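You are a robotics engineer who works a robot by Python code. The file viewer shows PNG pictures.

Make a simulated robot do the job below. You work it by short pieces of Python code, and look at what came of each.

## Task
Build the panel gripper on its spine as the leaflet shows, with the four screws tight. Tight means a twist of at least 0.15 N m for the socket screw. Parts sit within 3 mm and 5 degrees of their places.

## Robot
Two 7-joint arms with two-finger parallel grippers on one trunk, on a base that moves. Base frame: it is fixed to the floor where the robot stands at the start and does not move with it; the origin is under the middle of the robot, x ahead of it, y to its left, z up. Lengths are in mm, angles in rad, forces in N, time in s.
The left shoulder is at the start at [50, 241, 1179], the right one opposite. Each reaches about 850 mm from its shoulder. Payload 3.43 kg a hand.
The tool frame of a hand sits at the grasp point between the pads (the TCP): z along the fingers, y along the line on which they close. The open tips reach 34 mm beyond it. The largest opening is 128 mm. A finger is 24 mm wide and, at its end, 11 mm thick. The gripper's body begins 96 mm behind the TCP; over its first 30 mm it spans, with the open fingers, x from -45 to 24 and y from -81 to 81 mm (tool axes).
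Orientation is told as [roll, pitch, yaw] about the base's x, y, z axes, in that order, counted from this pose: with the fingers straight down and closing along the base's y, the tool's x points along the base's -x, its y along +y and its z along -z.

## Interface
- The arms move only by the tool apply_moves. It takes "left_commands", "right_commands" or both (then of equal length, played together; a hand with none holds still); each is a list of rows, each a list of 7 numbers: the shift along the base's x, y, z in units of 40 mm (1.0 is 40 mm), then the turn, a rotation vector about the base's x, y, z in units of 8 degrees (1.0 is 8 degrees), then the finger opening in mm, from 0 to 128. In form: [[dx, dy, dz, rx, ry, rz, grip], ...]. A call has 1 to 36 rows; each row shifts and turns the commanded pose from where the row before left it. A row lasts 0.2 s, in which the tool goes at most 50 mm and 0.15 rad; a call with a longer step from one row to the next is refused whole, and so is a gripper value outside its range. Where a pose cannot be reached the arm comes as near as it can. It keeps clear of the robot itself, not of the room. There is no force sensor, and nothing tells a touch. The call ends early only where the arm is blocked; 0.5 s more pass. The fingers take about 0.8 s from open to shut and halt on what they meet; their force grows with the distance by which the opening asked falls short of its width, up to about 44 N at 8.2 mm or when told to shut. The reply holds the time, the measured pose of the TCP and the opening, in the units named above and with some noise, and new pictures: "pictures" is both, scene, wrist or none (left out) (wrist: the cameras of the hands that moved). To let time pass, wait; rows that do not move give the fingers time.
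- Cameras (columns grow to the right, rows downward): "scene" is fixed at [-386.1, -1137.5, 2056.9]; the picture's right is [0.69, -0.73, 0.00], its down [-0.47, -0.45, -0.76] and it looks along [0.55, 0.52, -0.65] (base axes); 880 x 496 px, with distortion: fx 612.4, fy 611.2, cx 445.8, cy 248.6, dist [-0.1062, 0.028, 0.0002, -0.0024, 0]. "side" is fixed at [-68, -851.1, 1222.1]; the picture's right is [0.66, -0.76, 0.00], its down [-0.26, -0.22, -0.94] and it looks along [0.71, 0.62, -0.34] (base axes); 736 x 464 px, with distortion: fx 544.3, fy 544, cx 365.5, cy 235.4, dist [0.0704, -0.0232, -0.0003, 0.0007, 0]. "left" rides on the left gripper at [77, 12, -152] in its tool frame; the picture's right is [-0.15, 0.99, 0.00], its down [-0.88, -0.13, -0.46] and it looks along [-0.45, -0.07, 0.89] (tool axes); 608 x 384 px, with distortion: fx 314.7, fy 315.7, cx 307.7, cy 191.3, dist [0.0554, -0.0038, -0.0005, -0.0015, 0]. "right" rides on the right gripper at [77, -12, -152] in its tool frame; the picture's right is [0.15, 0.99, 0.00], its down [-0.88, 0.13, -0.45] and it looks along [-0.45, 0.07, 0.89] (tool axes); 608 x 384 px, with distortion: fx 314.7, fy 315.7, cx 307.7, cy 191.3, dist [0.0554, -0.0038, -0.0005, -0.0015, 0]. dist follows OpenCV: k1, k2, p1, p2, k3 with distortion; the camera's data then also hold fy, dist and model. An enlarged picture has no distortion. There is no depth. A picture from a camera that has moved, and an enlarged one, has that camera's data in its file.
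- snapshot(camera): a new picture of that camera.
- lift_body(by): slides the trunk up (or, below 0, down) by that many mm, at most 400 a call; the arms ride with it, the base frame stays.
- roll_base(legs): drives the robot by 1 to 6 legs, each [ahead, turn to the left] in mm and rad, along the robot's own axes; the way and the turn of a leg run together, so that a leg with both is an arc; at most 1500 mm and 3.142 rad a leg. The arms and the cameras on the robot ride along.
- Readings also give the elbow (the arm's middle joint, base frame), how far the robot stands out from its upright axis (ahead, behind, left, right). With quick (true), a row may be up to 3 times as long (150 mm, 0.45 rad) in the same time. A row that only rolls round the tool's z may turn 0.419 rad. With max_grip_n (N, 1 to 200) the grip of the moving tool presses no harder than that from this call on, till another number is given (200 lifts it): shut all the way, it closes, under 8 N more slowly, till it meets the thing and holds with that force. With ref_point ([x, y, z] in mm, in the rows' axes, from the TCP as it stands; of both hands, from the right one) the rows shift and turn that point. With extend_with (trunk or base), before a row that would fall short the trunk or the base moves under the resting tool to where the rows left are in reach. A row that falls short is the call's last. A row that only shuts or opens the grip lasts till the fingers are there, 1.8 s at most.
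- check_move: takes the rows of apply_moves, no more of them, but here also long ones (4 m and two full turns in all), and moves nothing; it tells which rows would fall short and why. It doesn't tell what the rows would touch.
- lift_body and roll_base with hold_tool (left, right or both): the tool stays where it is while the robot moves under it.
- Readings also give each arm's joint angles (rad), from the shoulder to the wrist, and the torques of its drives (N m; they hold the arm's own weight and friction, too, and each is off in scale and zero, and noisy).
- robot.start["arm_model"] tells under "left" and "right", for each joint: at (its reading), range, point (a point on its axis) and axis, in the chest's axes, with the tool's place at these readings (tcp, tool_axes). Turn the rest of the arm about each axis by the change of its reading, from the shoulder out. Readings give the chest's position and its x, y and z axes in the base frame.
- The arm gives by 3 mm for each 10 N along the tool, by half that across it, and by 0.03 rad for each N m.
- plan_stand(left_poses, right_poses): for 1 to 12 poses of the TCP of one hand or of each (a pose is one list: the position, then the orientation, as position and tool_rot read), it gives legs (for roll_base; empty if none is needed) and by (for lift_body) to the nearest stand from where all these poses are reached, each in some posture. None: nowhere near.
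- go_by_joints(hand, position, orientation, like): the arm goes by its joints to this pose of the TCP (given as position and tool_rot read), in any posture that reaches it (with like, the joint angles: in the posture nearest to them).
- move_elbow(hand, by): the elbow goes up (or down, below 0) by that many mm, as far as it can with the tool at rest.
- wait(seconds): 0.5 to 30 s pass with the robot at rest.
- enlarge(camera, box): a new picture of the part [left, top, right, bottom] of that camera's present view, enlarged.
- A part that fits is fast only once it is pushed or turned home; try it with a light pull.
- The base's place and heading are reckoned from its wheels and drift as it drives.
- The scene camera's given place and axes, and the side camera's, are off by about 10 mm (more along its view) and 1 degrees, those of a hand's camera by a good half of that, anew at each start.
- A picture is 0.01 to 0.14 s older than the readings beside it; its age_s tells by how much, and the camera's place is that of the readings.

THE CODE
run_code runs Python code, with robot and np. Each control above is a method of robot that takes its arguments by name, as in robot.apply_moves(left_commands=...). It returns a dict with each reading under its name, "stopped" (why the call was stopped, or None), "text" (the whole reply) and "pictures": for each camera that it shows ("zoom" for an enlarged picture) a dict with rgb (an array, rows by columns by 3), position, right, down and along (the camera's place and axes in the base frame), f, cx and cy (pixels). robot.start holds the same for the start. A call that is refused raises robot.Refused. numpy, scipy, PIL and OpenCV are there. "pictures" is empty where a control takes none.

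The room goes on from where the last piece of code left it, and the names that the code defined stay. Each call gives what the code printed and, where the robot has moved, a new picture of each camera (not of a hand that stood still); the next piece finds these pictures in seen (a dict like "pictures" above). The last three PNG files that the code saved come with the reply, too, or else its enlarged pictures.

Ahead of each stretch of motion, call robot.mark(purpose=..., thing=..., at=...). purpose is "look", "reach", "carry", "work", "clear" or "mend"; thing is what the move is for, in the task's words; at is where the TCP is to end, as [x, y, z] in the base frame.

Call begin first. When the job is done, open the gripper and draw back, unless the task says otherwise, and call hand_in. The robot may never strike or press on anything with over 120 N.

Request:
begin()

```text
The code runs in /workdir/runs/start0.
time_s: 0.0
left_position: [441.0, -11.8, 1116.2]
left_tool_rot: [-0.001, 0.0, 0.002]
left_width: 128.1
left_joint angles: [1.88, 0.138, -1.422, 1.382, 1.845, -1.808, 1.3]
left_joint torques: [13.48, 2.05, 5.65, -0.17, -0.02, -0.3, -0.22]
left_elbow: [343.5, 261.0, 1274.0]
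right_position: [288.4, -236.5, 1131.5]
right_tool_rot: [0.001, -0.002, -0.002]
right_width: 128.0
right_joint angles: [-0.232, 2.224, 0.792, 2.236, -0.787, 1.511, -2.157]
right_joint torques: [5.47, 4.23, 3.28, -4.71, 0.08, 0.06, -0.04]
right_elbow: [110.2, -479.4, 1371.0]
trunk travel left (down, up): [-350.0, 51.0]
robot x, y, heading: [-0.3, -3.7, -0.001]
stands out: [485.0, 280.0, 326.0, 549.0]
chest position: [0.7, -1.3, 1178.7]
chest axes: [[1.0, 0.0, 0.0], [0.0, 1.0, 0.0], [0.0, 0.0, 1.0]]
at 0 s; pictures: scene, right, left, side
```

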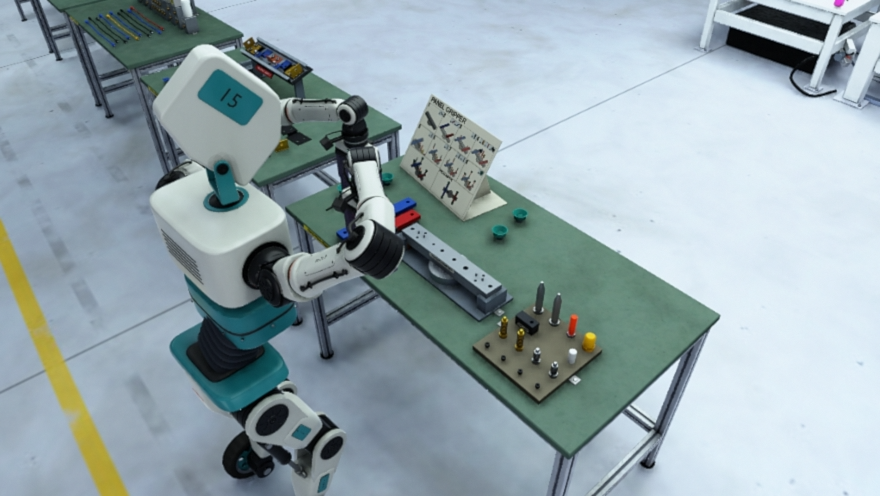

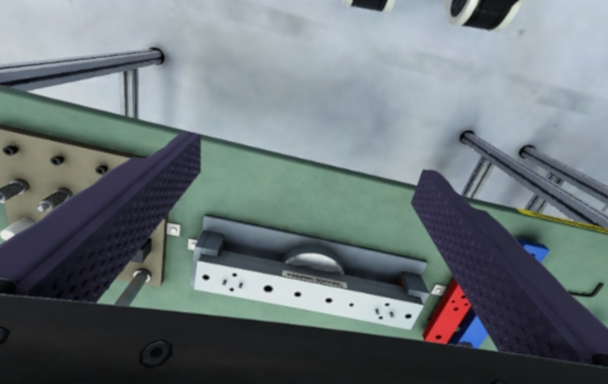

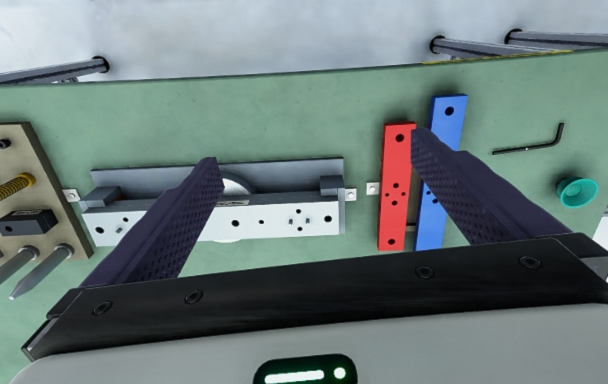

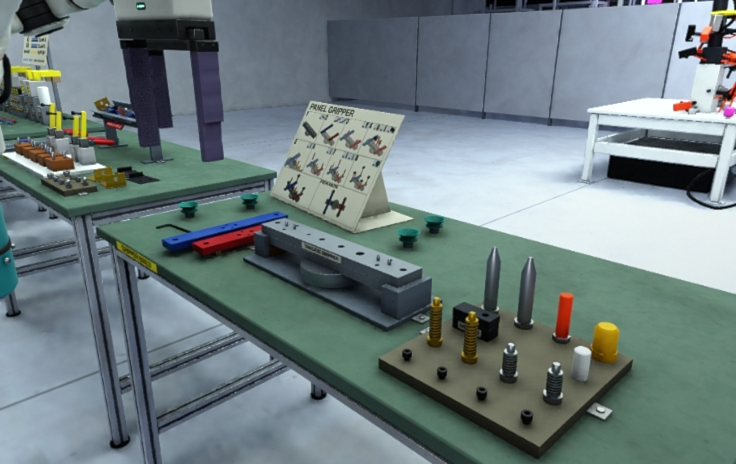

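```python
from PIL import Image
import cv2
def save(p,name):
    Image.fromarray(p['rgb'] if isinstance(p,dict) else p).save(name)
r=robot.enlarge(camera='side',box=[265,95,415,235]); z=r['pictures']['zoom']; print(z['rgb'].shape, {k:v for k,v in z.items() if k!='rgb'}); save(z,'a.png')
r=robot.enlarge(camera='scene',box=[390,90,520,225]); z=r['pictures']['zoom']; save(z,'b.png')
print(robot.start.keys())
print(robot.start['arm_model'])
```

```text
(461, 736, 3) {'position': array([ -68. , -851.1, 1222.1]), 'right': array([ 0.655 , -0.7557,  0.    ]), 'down': array([-0.2583, -0.2239, -0.9398]), 'along': array([ 0.7102,  0.6155, -0.3418]), 'f': 1798.9, 'cx': 451.9, 'cy': 462.1, 'age_s': 0.064}
dict_keys(['stopped', 'text', 'time_s', 'left_position', 'left_tool_rot', 'left_width', 'left_joint angles', 'left_joint torques', 'left_elbow', 'right_position', 'right_tool_rot', 'right_width', 'right_joint angles', 'right_joint torques', 'right_elbow', 'trunk travel left (down, up)', 'robot x, y, heading', 'stands out', 'chest position', 'chest axes', 'pictures', 'arm_model'])
{'left': {'at': [1.88007, 0.13771, -1.42332, 1.38195, 1.84394, -1.80746, 1.30079], 'range': [[-1.15192, 2.96706], [-0.40143, 2.56563], [-2.56563, 2.56563], [0.03491, 2.51327], [-2.86234, 2.86234], [-2.00713, 2.00713], [-3.00197, 3.00197]], 'point': [[50.0, 176.8, 0.0], [50.0, 241.2, 0.0], [137.7, 253.9, 28.0], [344.2, 264.1, 97.1], [387.4, 180.6, 124.9], [440.5, -10.5, 172.8], [440.5, -10.5, 117.8]], 'axis': [[0.0, -1.0, 0.0], [-0.3044, 0.0, 0.9525], [-0.9435, -0.1373, -0.3015], [0.3203, -0.1456, -0.936], [-0.2602, 0.9366, -0.2348], [-0.9635, -0.2677, 0.0002], [0.0001, 0.0003, 1.0]], 'slides': [False, False, False, False, False, False, False], 'tcp': [440.4, -10.6, -63.2], 'tool_axes': [[-1.0, -0.001, 0.0001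], [-0.001, 1.0, -0.0003], [-0.0001, -0.0003, -1.0]]}, 'right': {'at': [-0.233, 2.22407, 0.7929, 2.23542, -0.78714, 1.51111, -2.15723], 'range': [[-1.15192, 2.96706], [-0.40143, 2.56563], [-2.56563, 2.56563], [0.03491, 2.51327], [-2.86234, 2.86234], [-2.00713, 2.00713], [-3.00197, 3.00197]], 'point': [[50.0, -176.7, 0.0], [50.0, -241.1, 0.0], [63.0, -315.0, 55.0], [109.8, -478.7, 191.1], [175.2, -406.1, 199.5], [288.2, -236.7, 187.5], [288.2, -236.6, 132.5]], 'axis': [[0.0, -1.0, 0.0], [-0.973, 0.0, 0.2309], [0.1403, -0.7941, 0.5914], [-0.5644, 0.4266, 0.7067], [0.5538, 0.8306, -0.059], [-0.832, 0.5547, -0.0006], [0.0009, 0.0002, -1.0]], 'slides': [False, False, False, False, False, False, False], 'tcp': [288.4, -236.6, -48.5], 'tool_axes': [[-1.0, 0.0017, -0.0009], [0.0017, 1.0, 0.0002], [0.0009, 0.0002, -1.0]]}}
at 0 s; pictures: a.png, b.png
```

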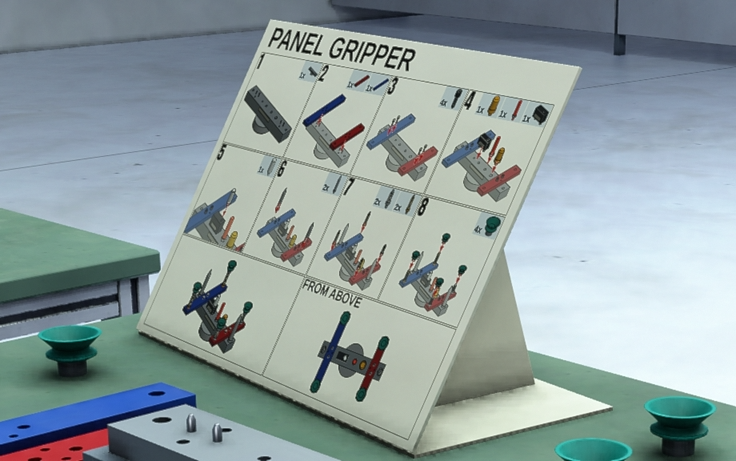

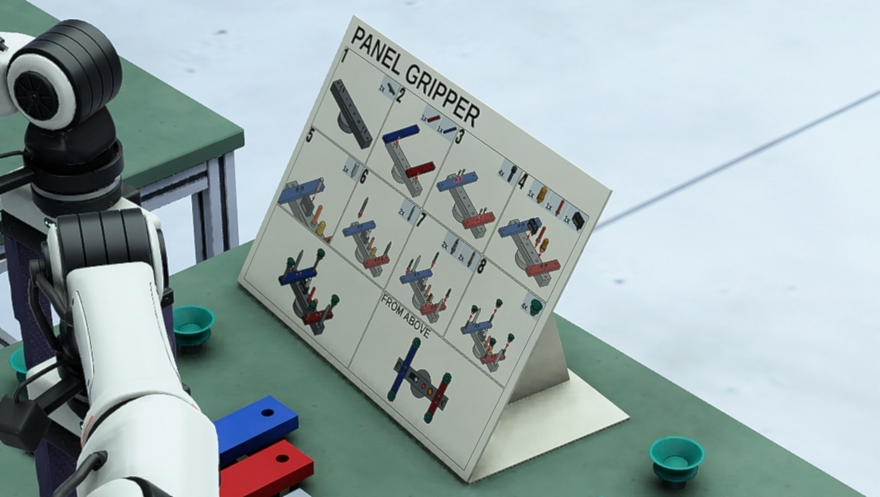

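```python
def zoom(cam,box,name=None,scale=1):
    r=robot.enlarge(camera=cam,box=box); z=r['pictures']['zoom']
    if name:
        im=z['rgb']
        if scale!=1: im=cv2.resize(im,None,fx=scale,fy=scale,interpolation=cv2.INTER_CUBIC)
        save(im,name)
    return z
zoom('side',[295,108,357,152],'a.png',1.5)
zoom('side',[340,115,402,165],'b.png',1.5)
zoom('side',[280,142,342,182],'c.png',1.5)
```

```text
at 0 s; pictures: a.png, b.png, c.png
```

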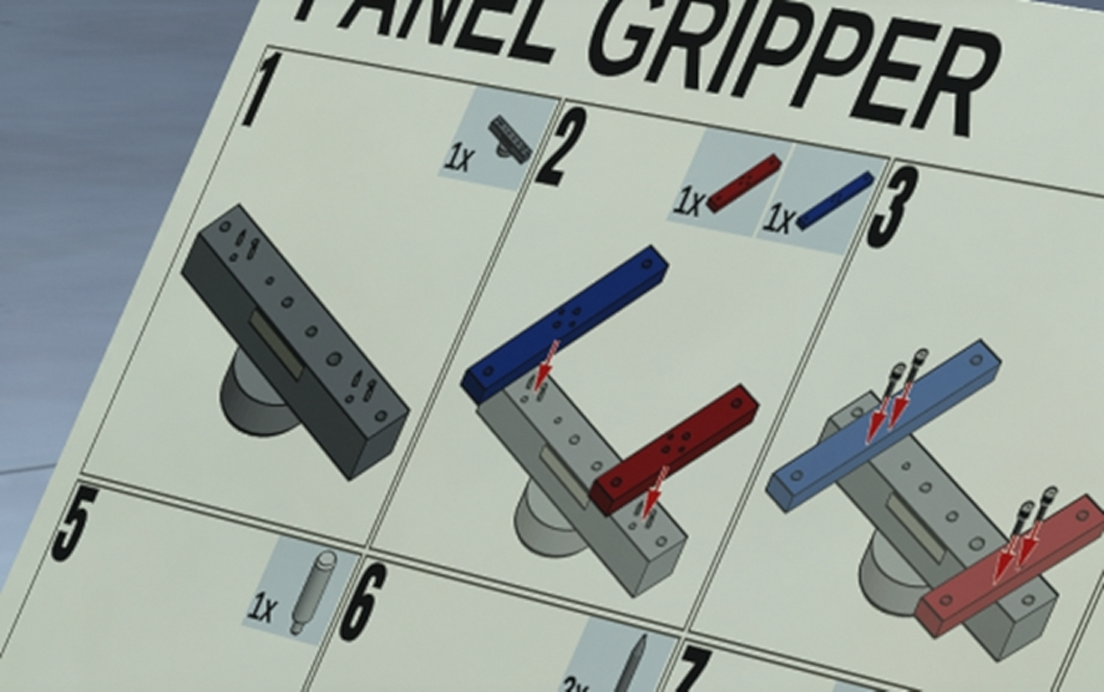

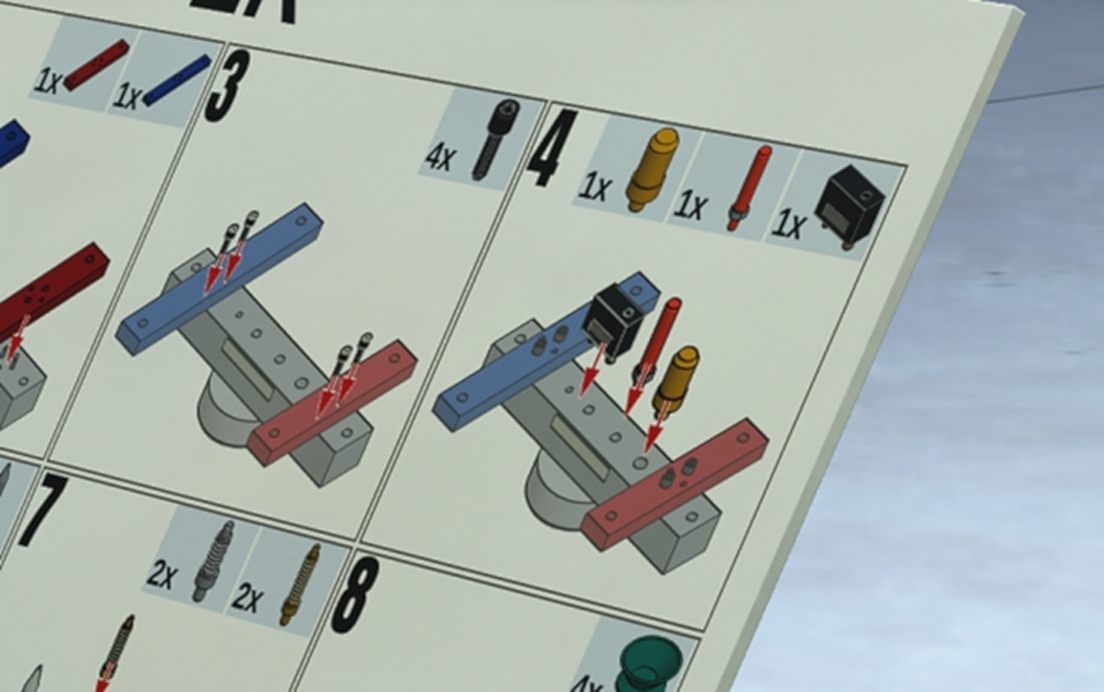

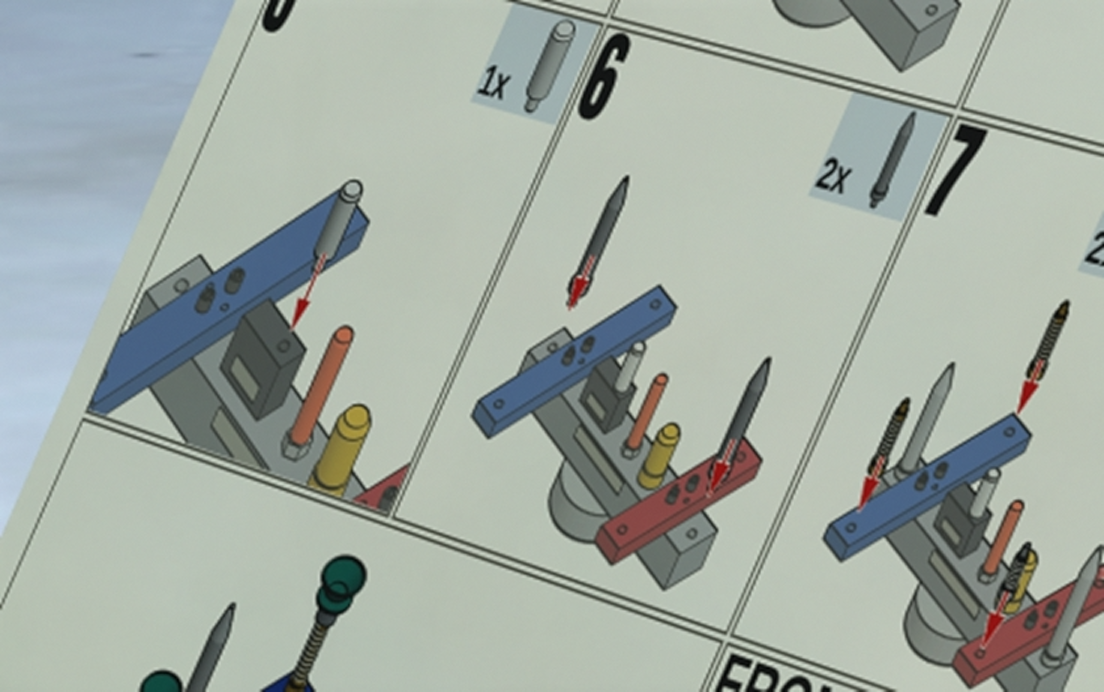

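```python
zoom('side',[322,152,387,197],'a.png',1.5)
zoom('side',[270,168,332,212],'b.png',1.5)
zoom('side',[310,178,372,225],'c.png',1.5)
```

```text
at 0 s; pictures: a.png, b.png, c.png
```

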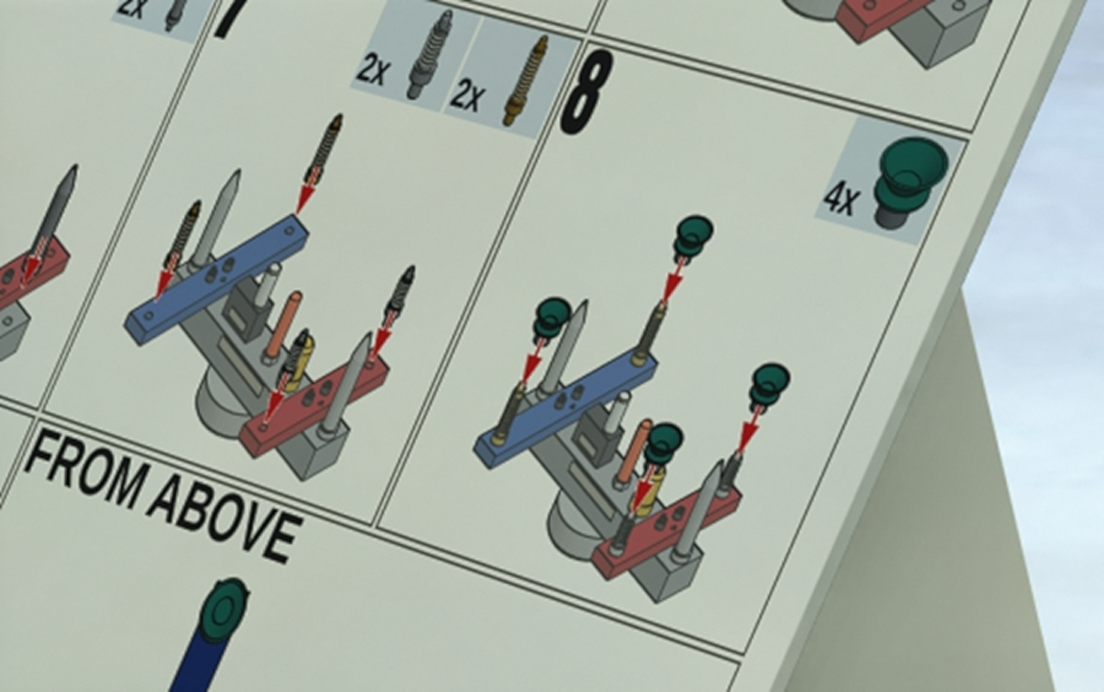

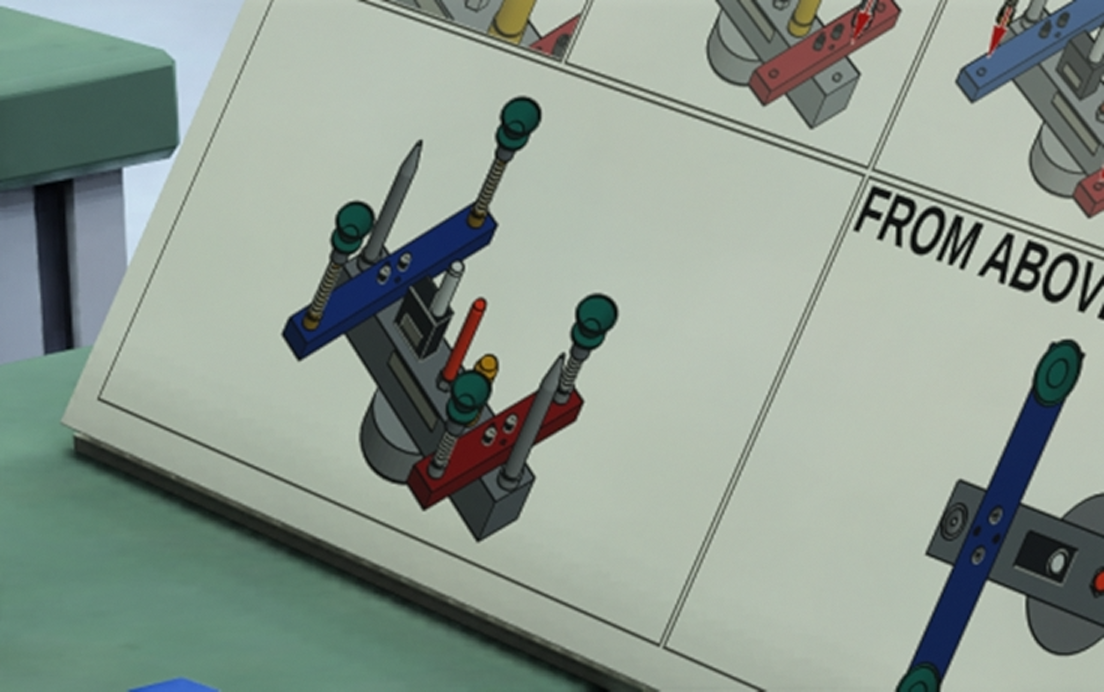

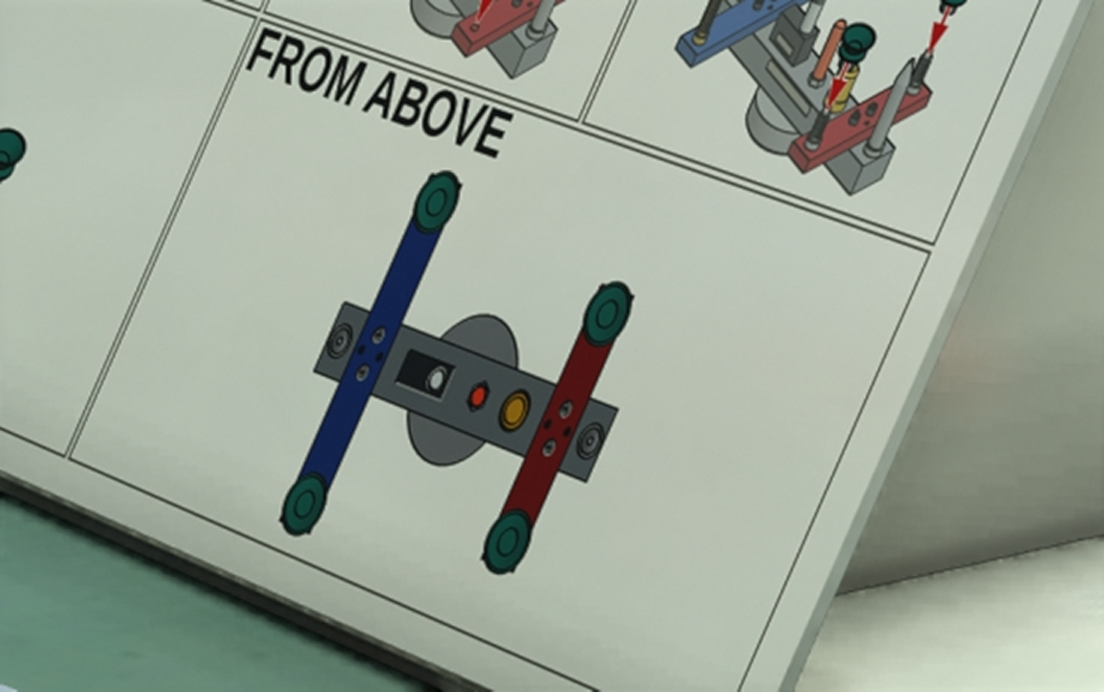

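```python
zoom('side',[235,200,445,335],'a.png',1.5)
zoom('side',[365,235,645,460],'b.png',1.5)
zoom('side',[140,180,300,280],'c.png',1.5)
```

```text
at 0 s; pictures: a.png, b.png, c.png
```

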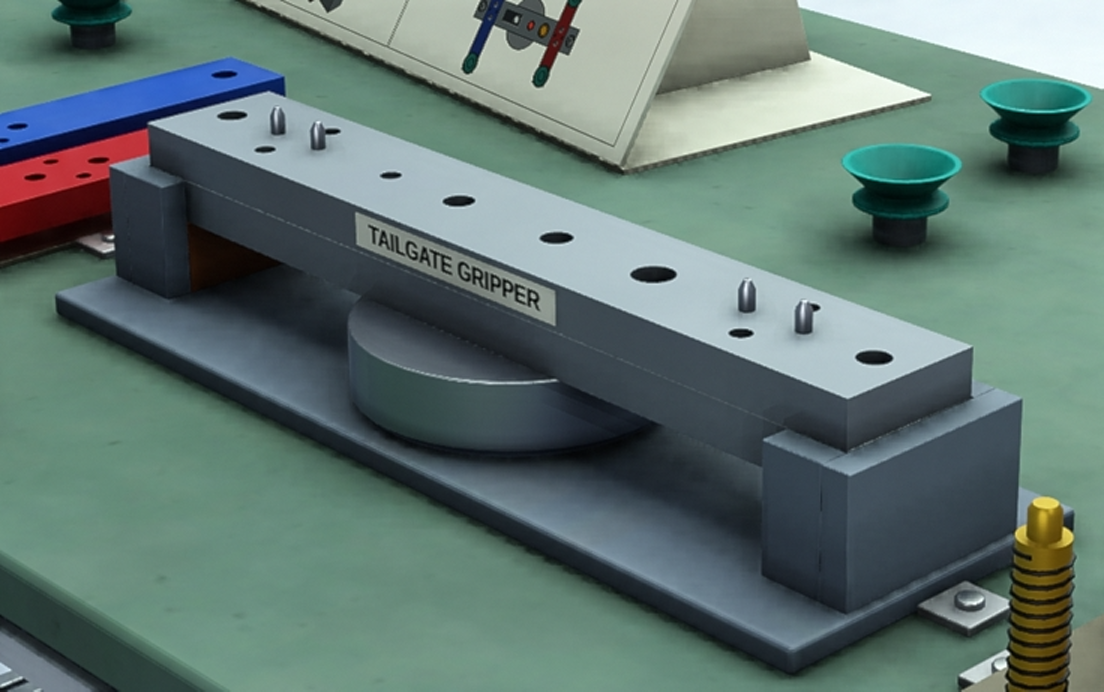

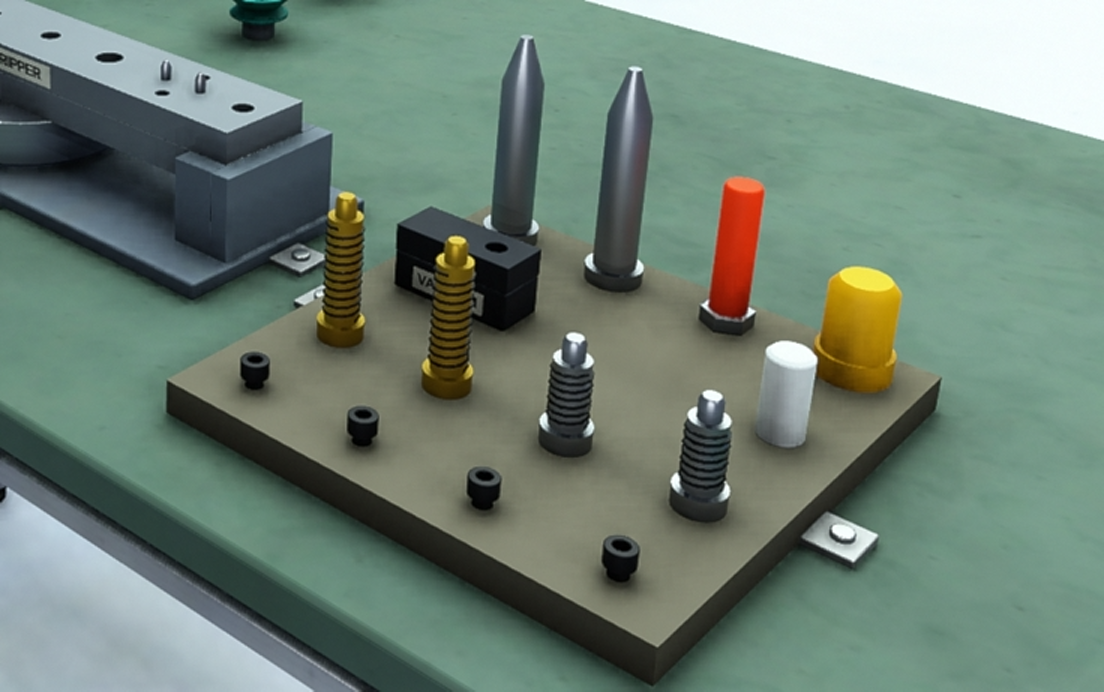

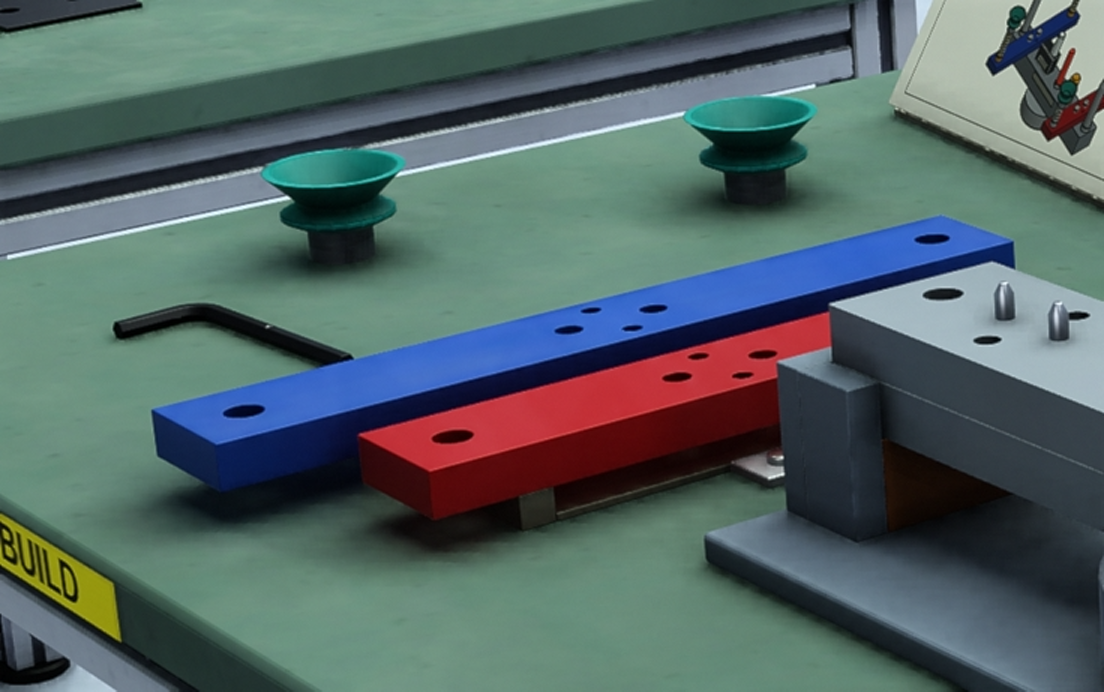

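```python
zoom('scene',[385,205,525,325],'a.png',1.3)
zoom('scene',[460,270,615,410],'b.png',1.3)
zoom('left',[340,80,608,270],'c.png',1.8)
for c in ['scene','side','left','right']:
    print(c,{k:v for k,v in robot.start['pictures'][c].items() if k!='rgb'})
```

```text
scene {'position': array([ -386.1, -1137.5,  2056.9]), 'right': array([ 0.6882, -0.7255,  0.    ]), 'down': array([-0.4719, -0.4476, -0.7596]), 'along': array([ 0.5511,  0.5228, -0.6504]), 'f': 612.4, 'cx': 445.8, 'cy': 248.6, 'fy': 611.2, 'dist': array([-0.1062,  0.028 ,  0.0002, -0.0024,  0.    ]), 'model': 'radial', 'age_s': 0.067}
side {'position': array([ -68. , -851.1, 1222.1]), 'right': array([ 0.655 , -0.7557,  0.    ]), 'down': array([-0.2583, -0.2239, -0.9398]), 'along': array([ 0.7102,  0.6155, -0.3418]), 'f': 544.3, 'cx': 365.5, 'cy': 235.4, 'fy': 544.0, 'dist': array([ 0.0704, -0.0232, -0.0003,  0.0007,  0.    ]), 'model': 'radial', 'age_s': 0.064}
left {'position': array([ 362.7,    1.8, 1267.4]), 'right': array([ 1.462e-01,  9.893e-01, -1.000e-04]), 'down': array([ 0.8803, -0.13  ,  0.4562]), 'along': array([ 0.4512, -0.0669, -0.8899]), 'f': 314.7, 'cx': 307.7, 'cy': 191.3, 'fy': 315.7, 'dist': array([ 0.0554, -0.0038, -0.0005, -0.0015,  0.    ]), 'model': 'radial', 'age_s': 0.085}
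right {'position': array([ 211. , -248.8, 1281.9]), 'right': array([-1.438e-01,  9.896e-01, -9.000e-04]), 'down': array([0.8801, 0.1284, 0.4569]), 'along': array([ 0.4523,  0.065 , -0.8895]), 'f': 314.7, 'cx': 307.7, 'cy': 191.3, 'fy': 315.7, 'dist': array([ 0.0554, -0.0038, -0.0005, -0.0015,  0.    ]), 'model': 'radial', 'age_s': 0.069}
at 0 s; pictures: a.png, b.png, c.png
```

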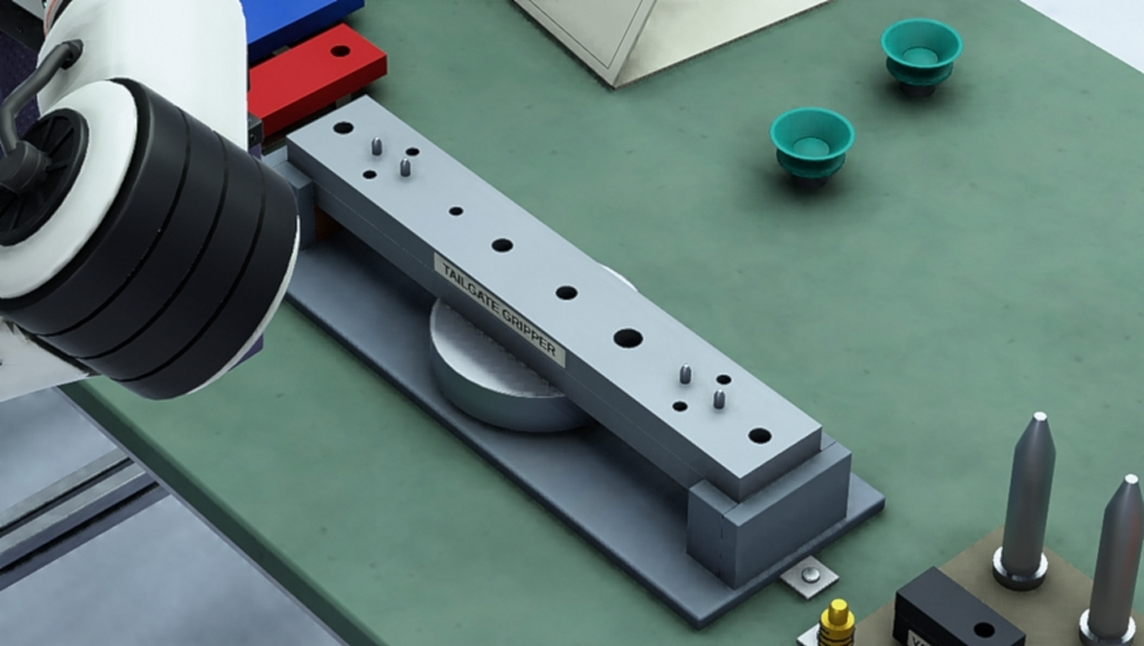

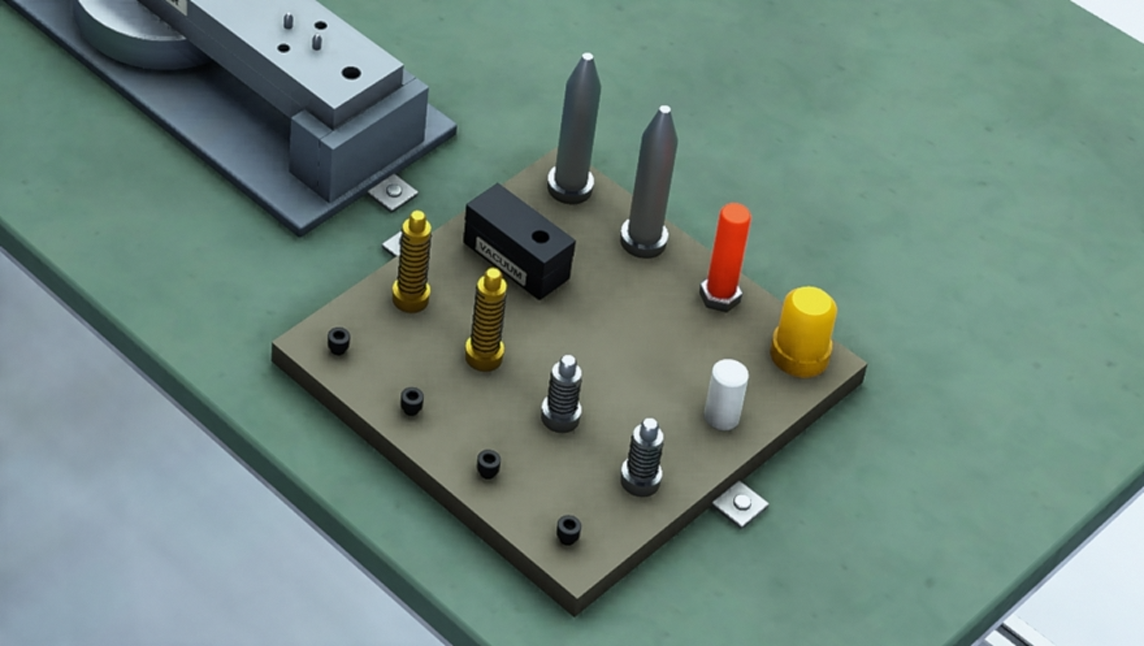

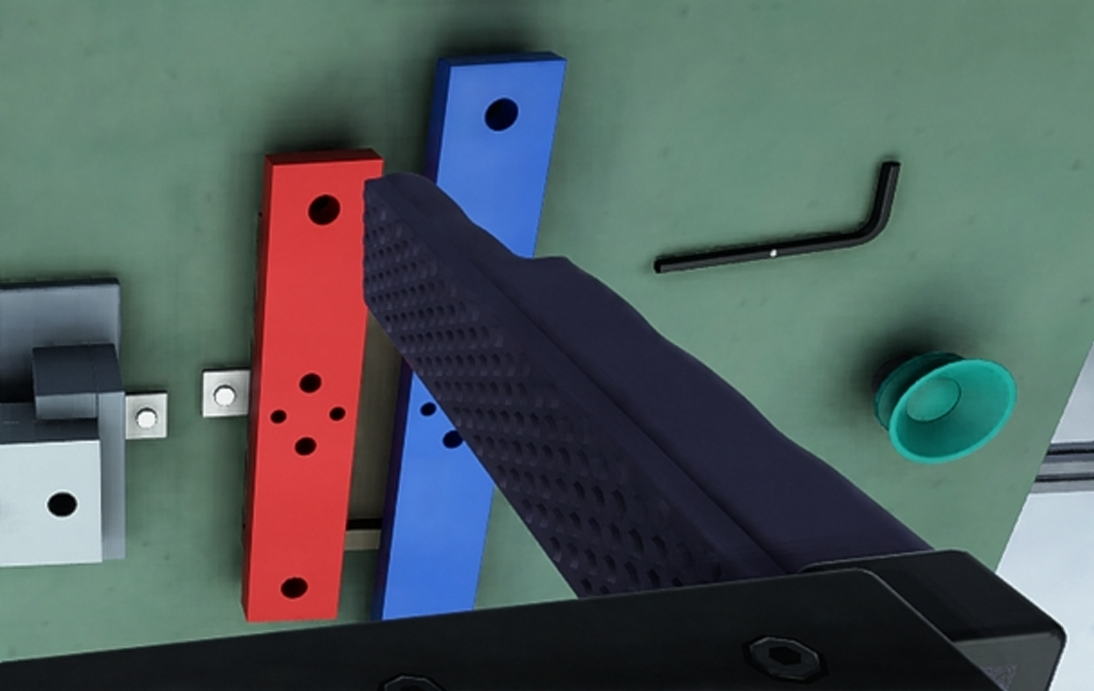

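```python
from scipy.spatial.transform import Rotation as Rot
from scipy.optimize import least_squares
import pickle, json
R0=np.diag([-1.,1.,-1.])
def rpy2R(rpy): return Rot.from_euler('xyz',rpy).as_matrix()@R0
def R2rpy(R): return Rot.from_matrix(R@R0.T).as_euler('xyz')
VIEWS={}
def reg(name,cam,z,rd=None):
    v=dict(z); v['cam']=cam
    if rd is not None and cam in('left','right'):
        v['tcp']=np.array(rd[cam+'_position']); v['rot']=np.array(rd[cam+'_tool_rot'])
    VIEWS[name]=v; return v
def Z(name,cam,box,png=None,scale=1):
    r=robot.enlarge(camera=cam,box=[int(b) for b in box]); z=r['pictures']['zoom']
    v=reg(name,cam,z)
    if png:
        im=z['rgb']
        if scale!=1: im=cv2.resize(im,None,fx=scale,fy=scale,interpolation=cv2.INTER_CUBIC)
        save(im,png)
    return v
def blobs(v,thr=45,amin=12,amax=4000,gray=None):
    g=v['rgb'].max(2).astype(np.uint8) if gray is None else gray
    m=(g<thr).astype(np.uint8)
    n,lab,st,ce=cv2.connectedComponentsWithStats(m)
    out=[]
    for i in range(1,n):
        if amin<=st[i,4]<=amax and st[i,4]>0.55*st[i,2]*st[i,3]:
            out.append((round(ce[i][0],2),round(ce[i][1],2),int(st[i,2]),int(st[i,3])))
    return out
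r=robot.enlarge(camera='left',box=[80,150,250,260]); print(r.keys()); print(r['text'])
v=Z('L0a','left',[70,150,250,265],'a.png',1.5)
v=Z('L0b','left',[210,150,390,265],'b.png',1.5)
v=Z('R0a','right',[180,200,440,345],'c.png',1.8)
```

```text
dict_keys(['stopped', 'text', '3.52 times; it has an f, cx and cy of its own', 'pictures'])
3.52 times; it has an f, cx and cy of its own
at 0 s; pictures: a.png, b.png, c.png
```

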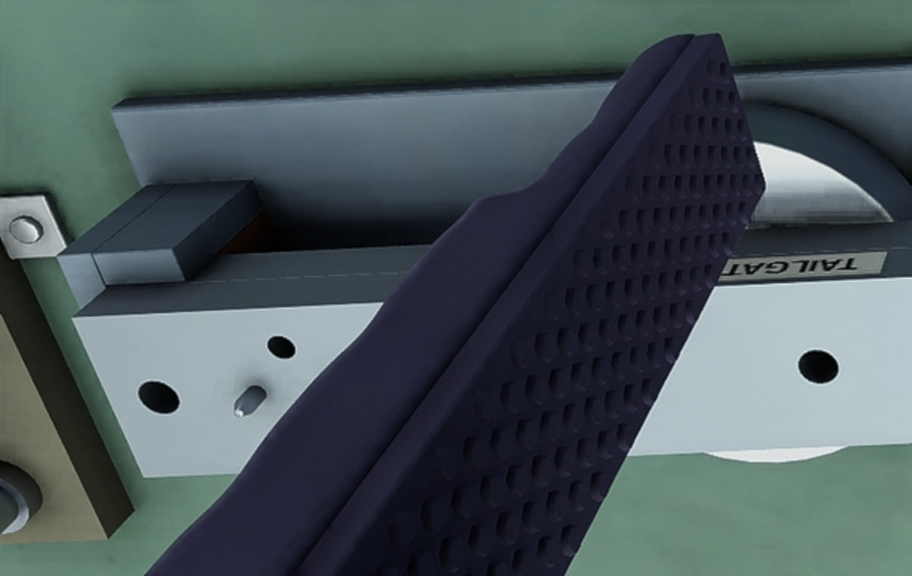

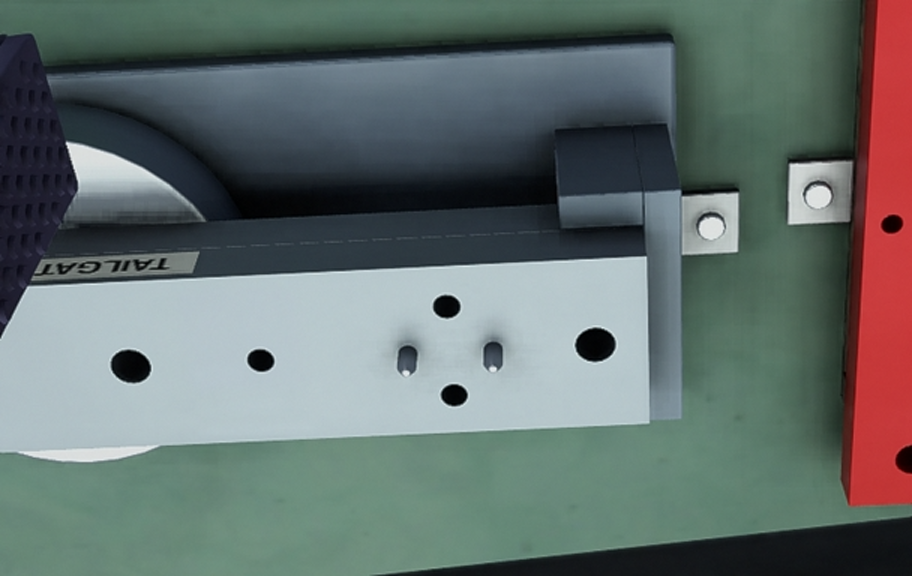

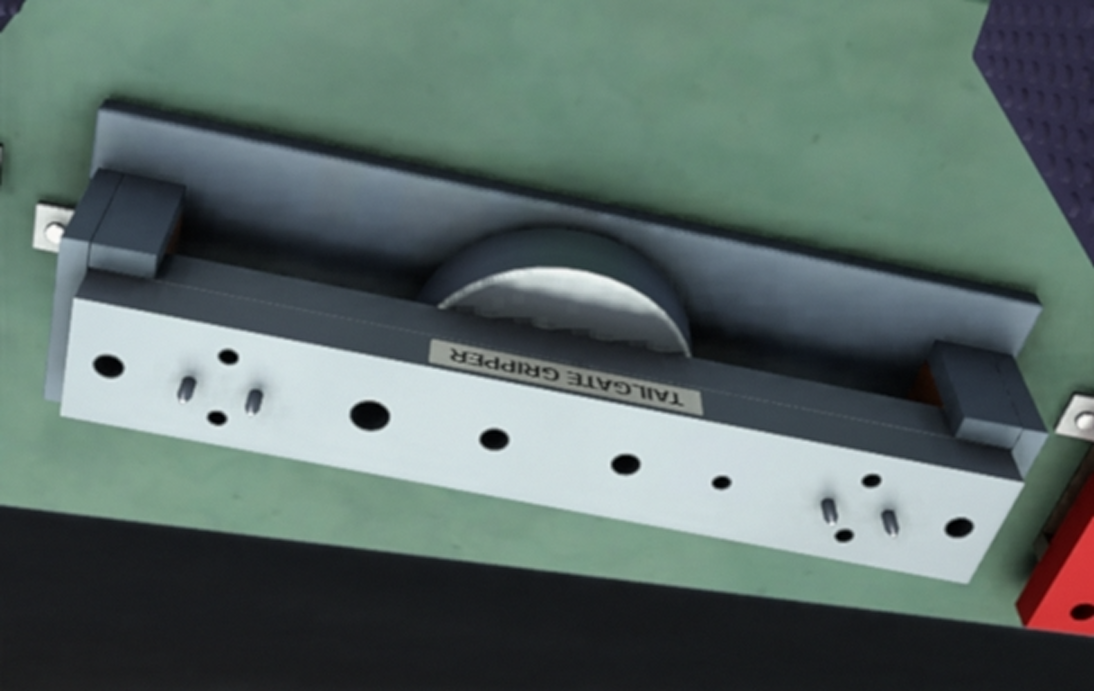

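```python
v=Z('S0a','side',[245,208,345,268]); v=Z('S0b','side',[325,228,435,296])
v=Z('C0a','scene',[398,212,478,268]); v=Z('C0b','scene',[440,250,520,312])
v=Z('L0c','left',[340,80,608,270]); v=Z('S0c','side',[140,180,300,280])
v=Z('R0b','right',[395,230,608,365])
def annot(name,bl,png,scale=1):
    im=VIEWS[name]['rgb'].copy()
    if scale!=1: im=cv2.resize(im,None,fx=scale,fy=scale,interpolation=cv2.INTER_CUBIC)
    for i,b in enumerate(bl):
        cv2.putText(im,str(i),(int(b[0]*scale)+8,int(b[1]*scale)-8),cv2.FONT_HERSHEY_SIMPLEX,0.5,(255,0,255),1)
    return im
BL={}
for n,t in [('S0a',70),('S0b',70),('C0a',90),('C0b',90),('L0a',100),('L0b',100),('R0a',120),('L0c',90),('S0c',60),('R0b',90)]:
    BL[n]=blobs(VIEWS[n],t,20,2500); print(n,VIEWS[n]['rgb'].shape,list(enumerate([(float(b[0]),float(b[1]),b[2],b[3]) for b in BL[n]])))
def mosaic(ims,cols=2):
    h=max(i.shape[0] for i in ims); w=max(i.shape[1] for i in ims)
    rows=(len(ims)+cols-1)//cols
    M=np.zeros((h*rows,w*cols,3),np.uint8)
    for k,i in enumerate(ims):
        M[(k//cols)*h:(k//cols)*h+i.shape[0],(k%cols)*w:(k%cols)*w+i.shape[1]]=i
    return M
save(mosaic([annot(n,BL[n],None) for n in ['S0a','S0b','C0a','C0b']]),'a.png')
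save(mosaic([annot(n,BL[n],None) for n in ['L0a','L0b','R0a','L0c']]),'b.png')
save(mosaic([annot(n,BL[n],None) for n in ['S0c','R0b']]),'c.png')
```

```text
S0a (461, 736, 3) [(0, (38.97, 13.88, 89, 31)), (1, (228.18, 57.34, 33, 9)), (2, (238.99, 116.35, 43, 12)), (3, (306.24, 139.99, 20, 10)), (4, (382.94, 139.25, 23, 8)), (5, (363.51, 162.12, 19, 8)), (6, (286.53, 165.15, 30, 9)), (7, (46.56, 180.68, 28, 8)), (8, (467.69, 202.27, 30, 9)), (9, (25.33, 202.7, 20, 6)), (10, (565.49, 239.41, 46, 14)), (11, (706.19, 292.35, 48, 16)), (12, (469.39, 299.26, 4, 25)), (13, (56.88, 294.79, 12, 8)), (14, (605.5, 353.87, 4, 27))]
S0b (461, 736, 3) [(0, (709.18, 27.83, 67, 53)), (1, (106.81, 125.58, 43, 14)), (2, (233.42, 173.55, 60, 20)), (3, (15.29, 182.13, 4, 24)), (4, (444.34, 216.39, 12, 10)), (5, (354.19, 220.26, 20, 7)), (6, (429.64, 247.75, 21, 9)), (7, (347.65, 250.13, 32, 11)), (8, (521.57, 282.23, 48, 18)), (9, (452.6, 441.56, 3, 39))]
C0a (497, 880, 3) [(0, (208.57, 21.37, 32, 18)), (1, (213.55, 148.32, 34, 20)), (2, (268.66, 188.08, 16, 14)), (3, (327.81, 187.83, 23, 14)), (4, (316.01, 223.14, 17, 15)), (5, (256.84, 225.54, 23, 14)), (6, (399.85, 285.98, 23, 15)), (7, (476.06, 342.41, 35, 22)), (8, (404.25, 398.38, 4, 17)), (9, (582.15, 420.93, 35, 23)), (10, (507.35, 476.29, 4, 17)), (11, (516.05, 481.35, 11, 16)), (12, (683.57, 489.54, 48, 16)), (13, (529.0, 490.69, 11, 14)), (14, (78.09, 493.26, 7, 9))]
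C0b (497, 880, 3) [(0, (136.15, 6.29, 32, 15)), (1, (231.87, 75.37, 32, 20)), (2, (323.63, 142.97, 44, 29)), (3, (408.83, 205.12, 16, 15)), (4, (466.34, 204.41, 22, 14)), (5, (400.91, 244.32, 23, 15)), (6, (458.93, 242.56, 15, 13)), (7, (520.25, 288.08, 34, 23))]
L0a (384, 608, 3) [(0, (548.88, 176.17, 23, 8)), (1, (510.47, 178.06, 31, 9)), (2, (187.33, 231.13, 19, 15)), (3, (545.22, 244.14, 27, 22)), (4, (105.49, 264.54, 28, 22)), (5, (1.54, 285.62, 4, 10)), (6, (15.18, 324.58, 40, 64))]
L0b (384, 608, 3) [(0, (594.2, 148.95, 14, 12)), (1, (52.07, 177.93, 31, 9)), (2, (297.33, 204.08, 18, 15)), (3, (396.43, 229.44, 26, 22)), (4, (328.58, 235.75, 12, 18)), (5, (271.3, 238.22, 13, 19)), (6, (86.72, 243.83, 27, 22)), (7, (173.37, 239.78, 18, 15)), (8, (302.45, 262.95, 18, 15)), (9, (602.99, 306.02, 11, 19))]
R0a (384, 608, 3) [(0, (4.81, 6.1, 15, 19)), (1, (126.39, 197.8, 11, 8)), (2, (255.0, 197.62, 10, 8)), (3, (59.91, 203.01, 17, 13)), (4, (322.46, 210.88, 17, 10)), (5, (103.71, 214.38, 10, 13)), (6, (141.04, 221.46, 9, 13)), (7, (205.04, 230.55, 21, 16)), (8, (120.23, 231.85, 11, 7)), (9, (274.17, 243.69, 16, 12)), (10, (347.28, 257.74, 16, 11)), (11, (400.5, 267.89, 10, 7)), (12, (483.59, 266.86, 10, 7)), (13, (460.05, 281.74, 9, 13)), (14, (493.88, 288.51, 9, 13)), (15, (532.29, 292.85, 16, 11)), (16, (468.54, 297.05, 10, 7)), (17, (601.18, 339.51, 13, 8))]
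L0c (384, 608, 3) [(0, (278.07, 63.12, 17, 17)), (1, (179.56, 116.22, 16, 16)), (2, (172.09, 212.47, 11, 10)), (3, (237.35, 226.92, 8, 7)), (4, (186.86, 229.39, 7, 6)), (5, (154.27, 230.98, 8, 7)), (6, (169.28, 247.52, 11, 10)), (7, (593.69, 250.48, 27, 5)), (8, (590.98, 265.07, 33, 5)), (9, (34.11, 279.89, 16, 13)), (10, (163.09, 326.15, 13, 11))]
S0c (461, 736, 3) [(0, (590.22, 21.77, 11, 48)), (1, (6.2, 6.43, 14, 4)), (2, (409.68, 31.68, 8, 4)), (3, (621.32, 158.93, 20, 5)), (4, (628.44, 195.6, 26, 6)), (5, (435.63, 205.39, 13, 4)), (6, (672.08, 210.12, 7, 6)), (7, (718.06, 210.11, 13, 5)), (8, (379.63, 219.45, 13, 4)), (9, (657.79, 226.41, 17, 4)), (10, (508.55, 235.95, 15, 3)), (11, (465.5, 237.0, 10, 3)), (12, (451.5, 251.05, 16, 5)), (13, (494.67, 249.76, 10, 3)), (14, (162.75, 273.8, 23, 7)), (15, (302.18, 290.84, 22, 7)), (16, (734.58, 451.5, 2, 14))]
R0b (384, 608, 3) [(0, (176.49, 205.17, 8, 6)), (1, (212.66, 212.37, 8, 6)), (2, (183.95, 225.71, 13, 8)), (3, (3.0, 238.71, 7, 8)), (4, (49.69, 247.45, 19, 12)), (5, (134.06, 304.51, 15, 10))]
at 0 s; pictures: a.png, b.png, c.png
```

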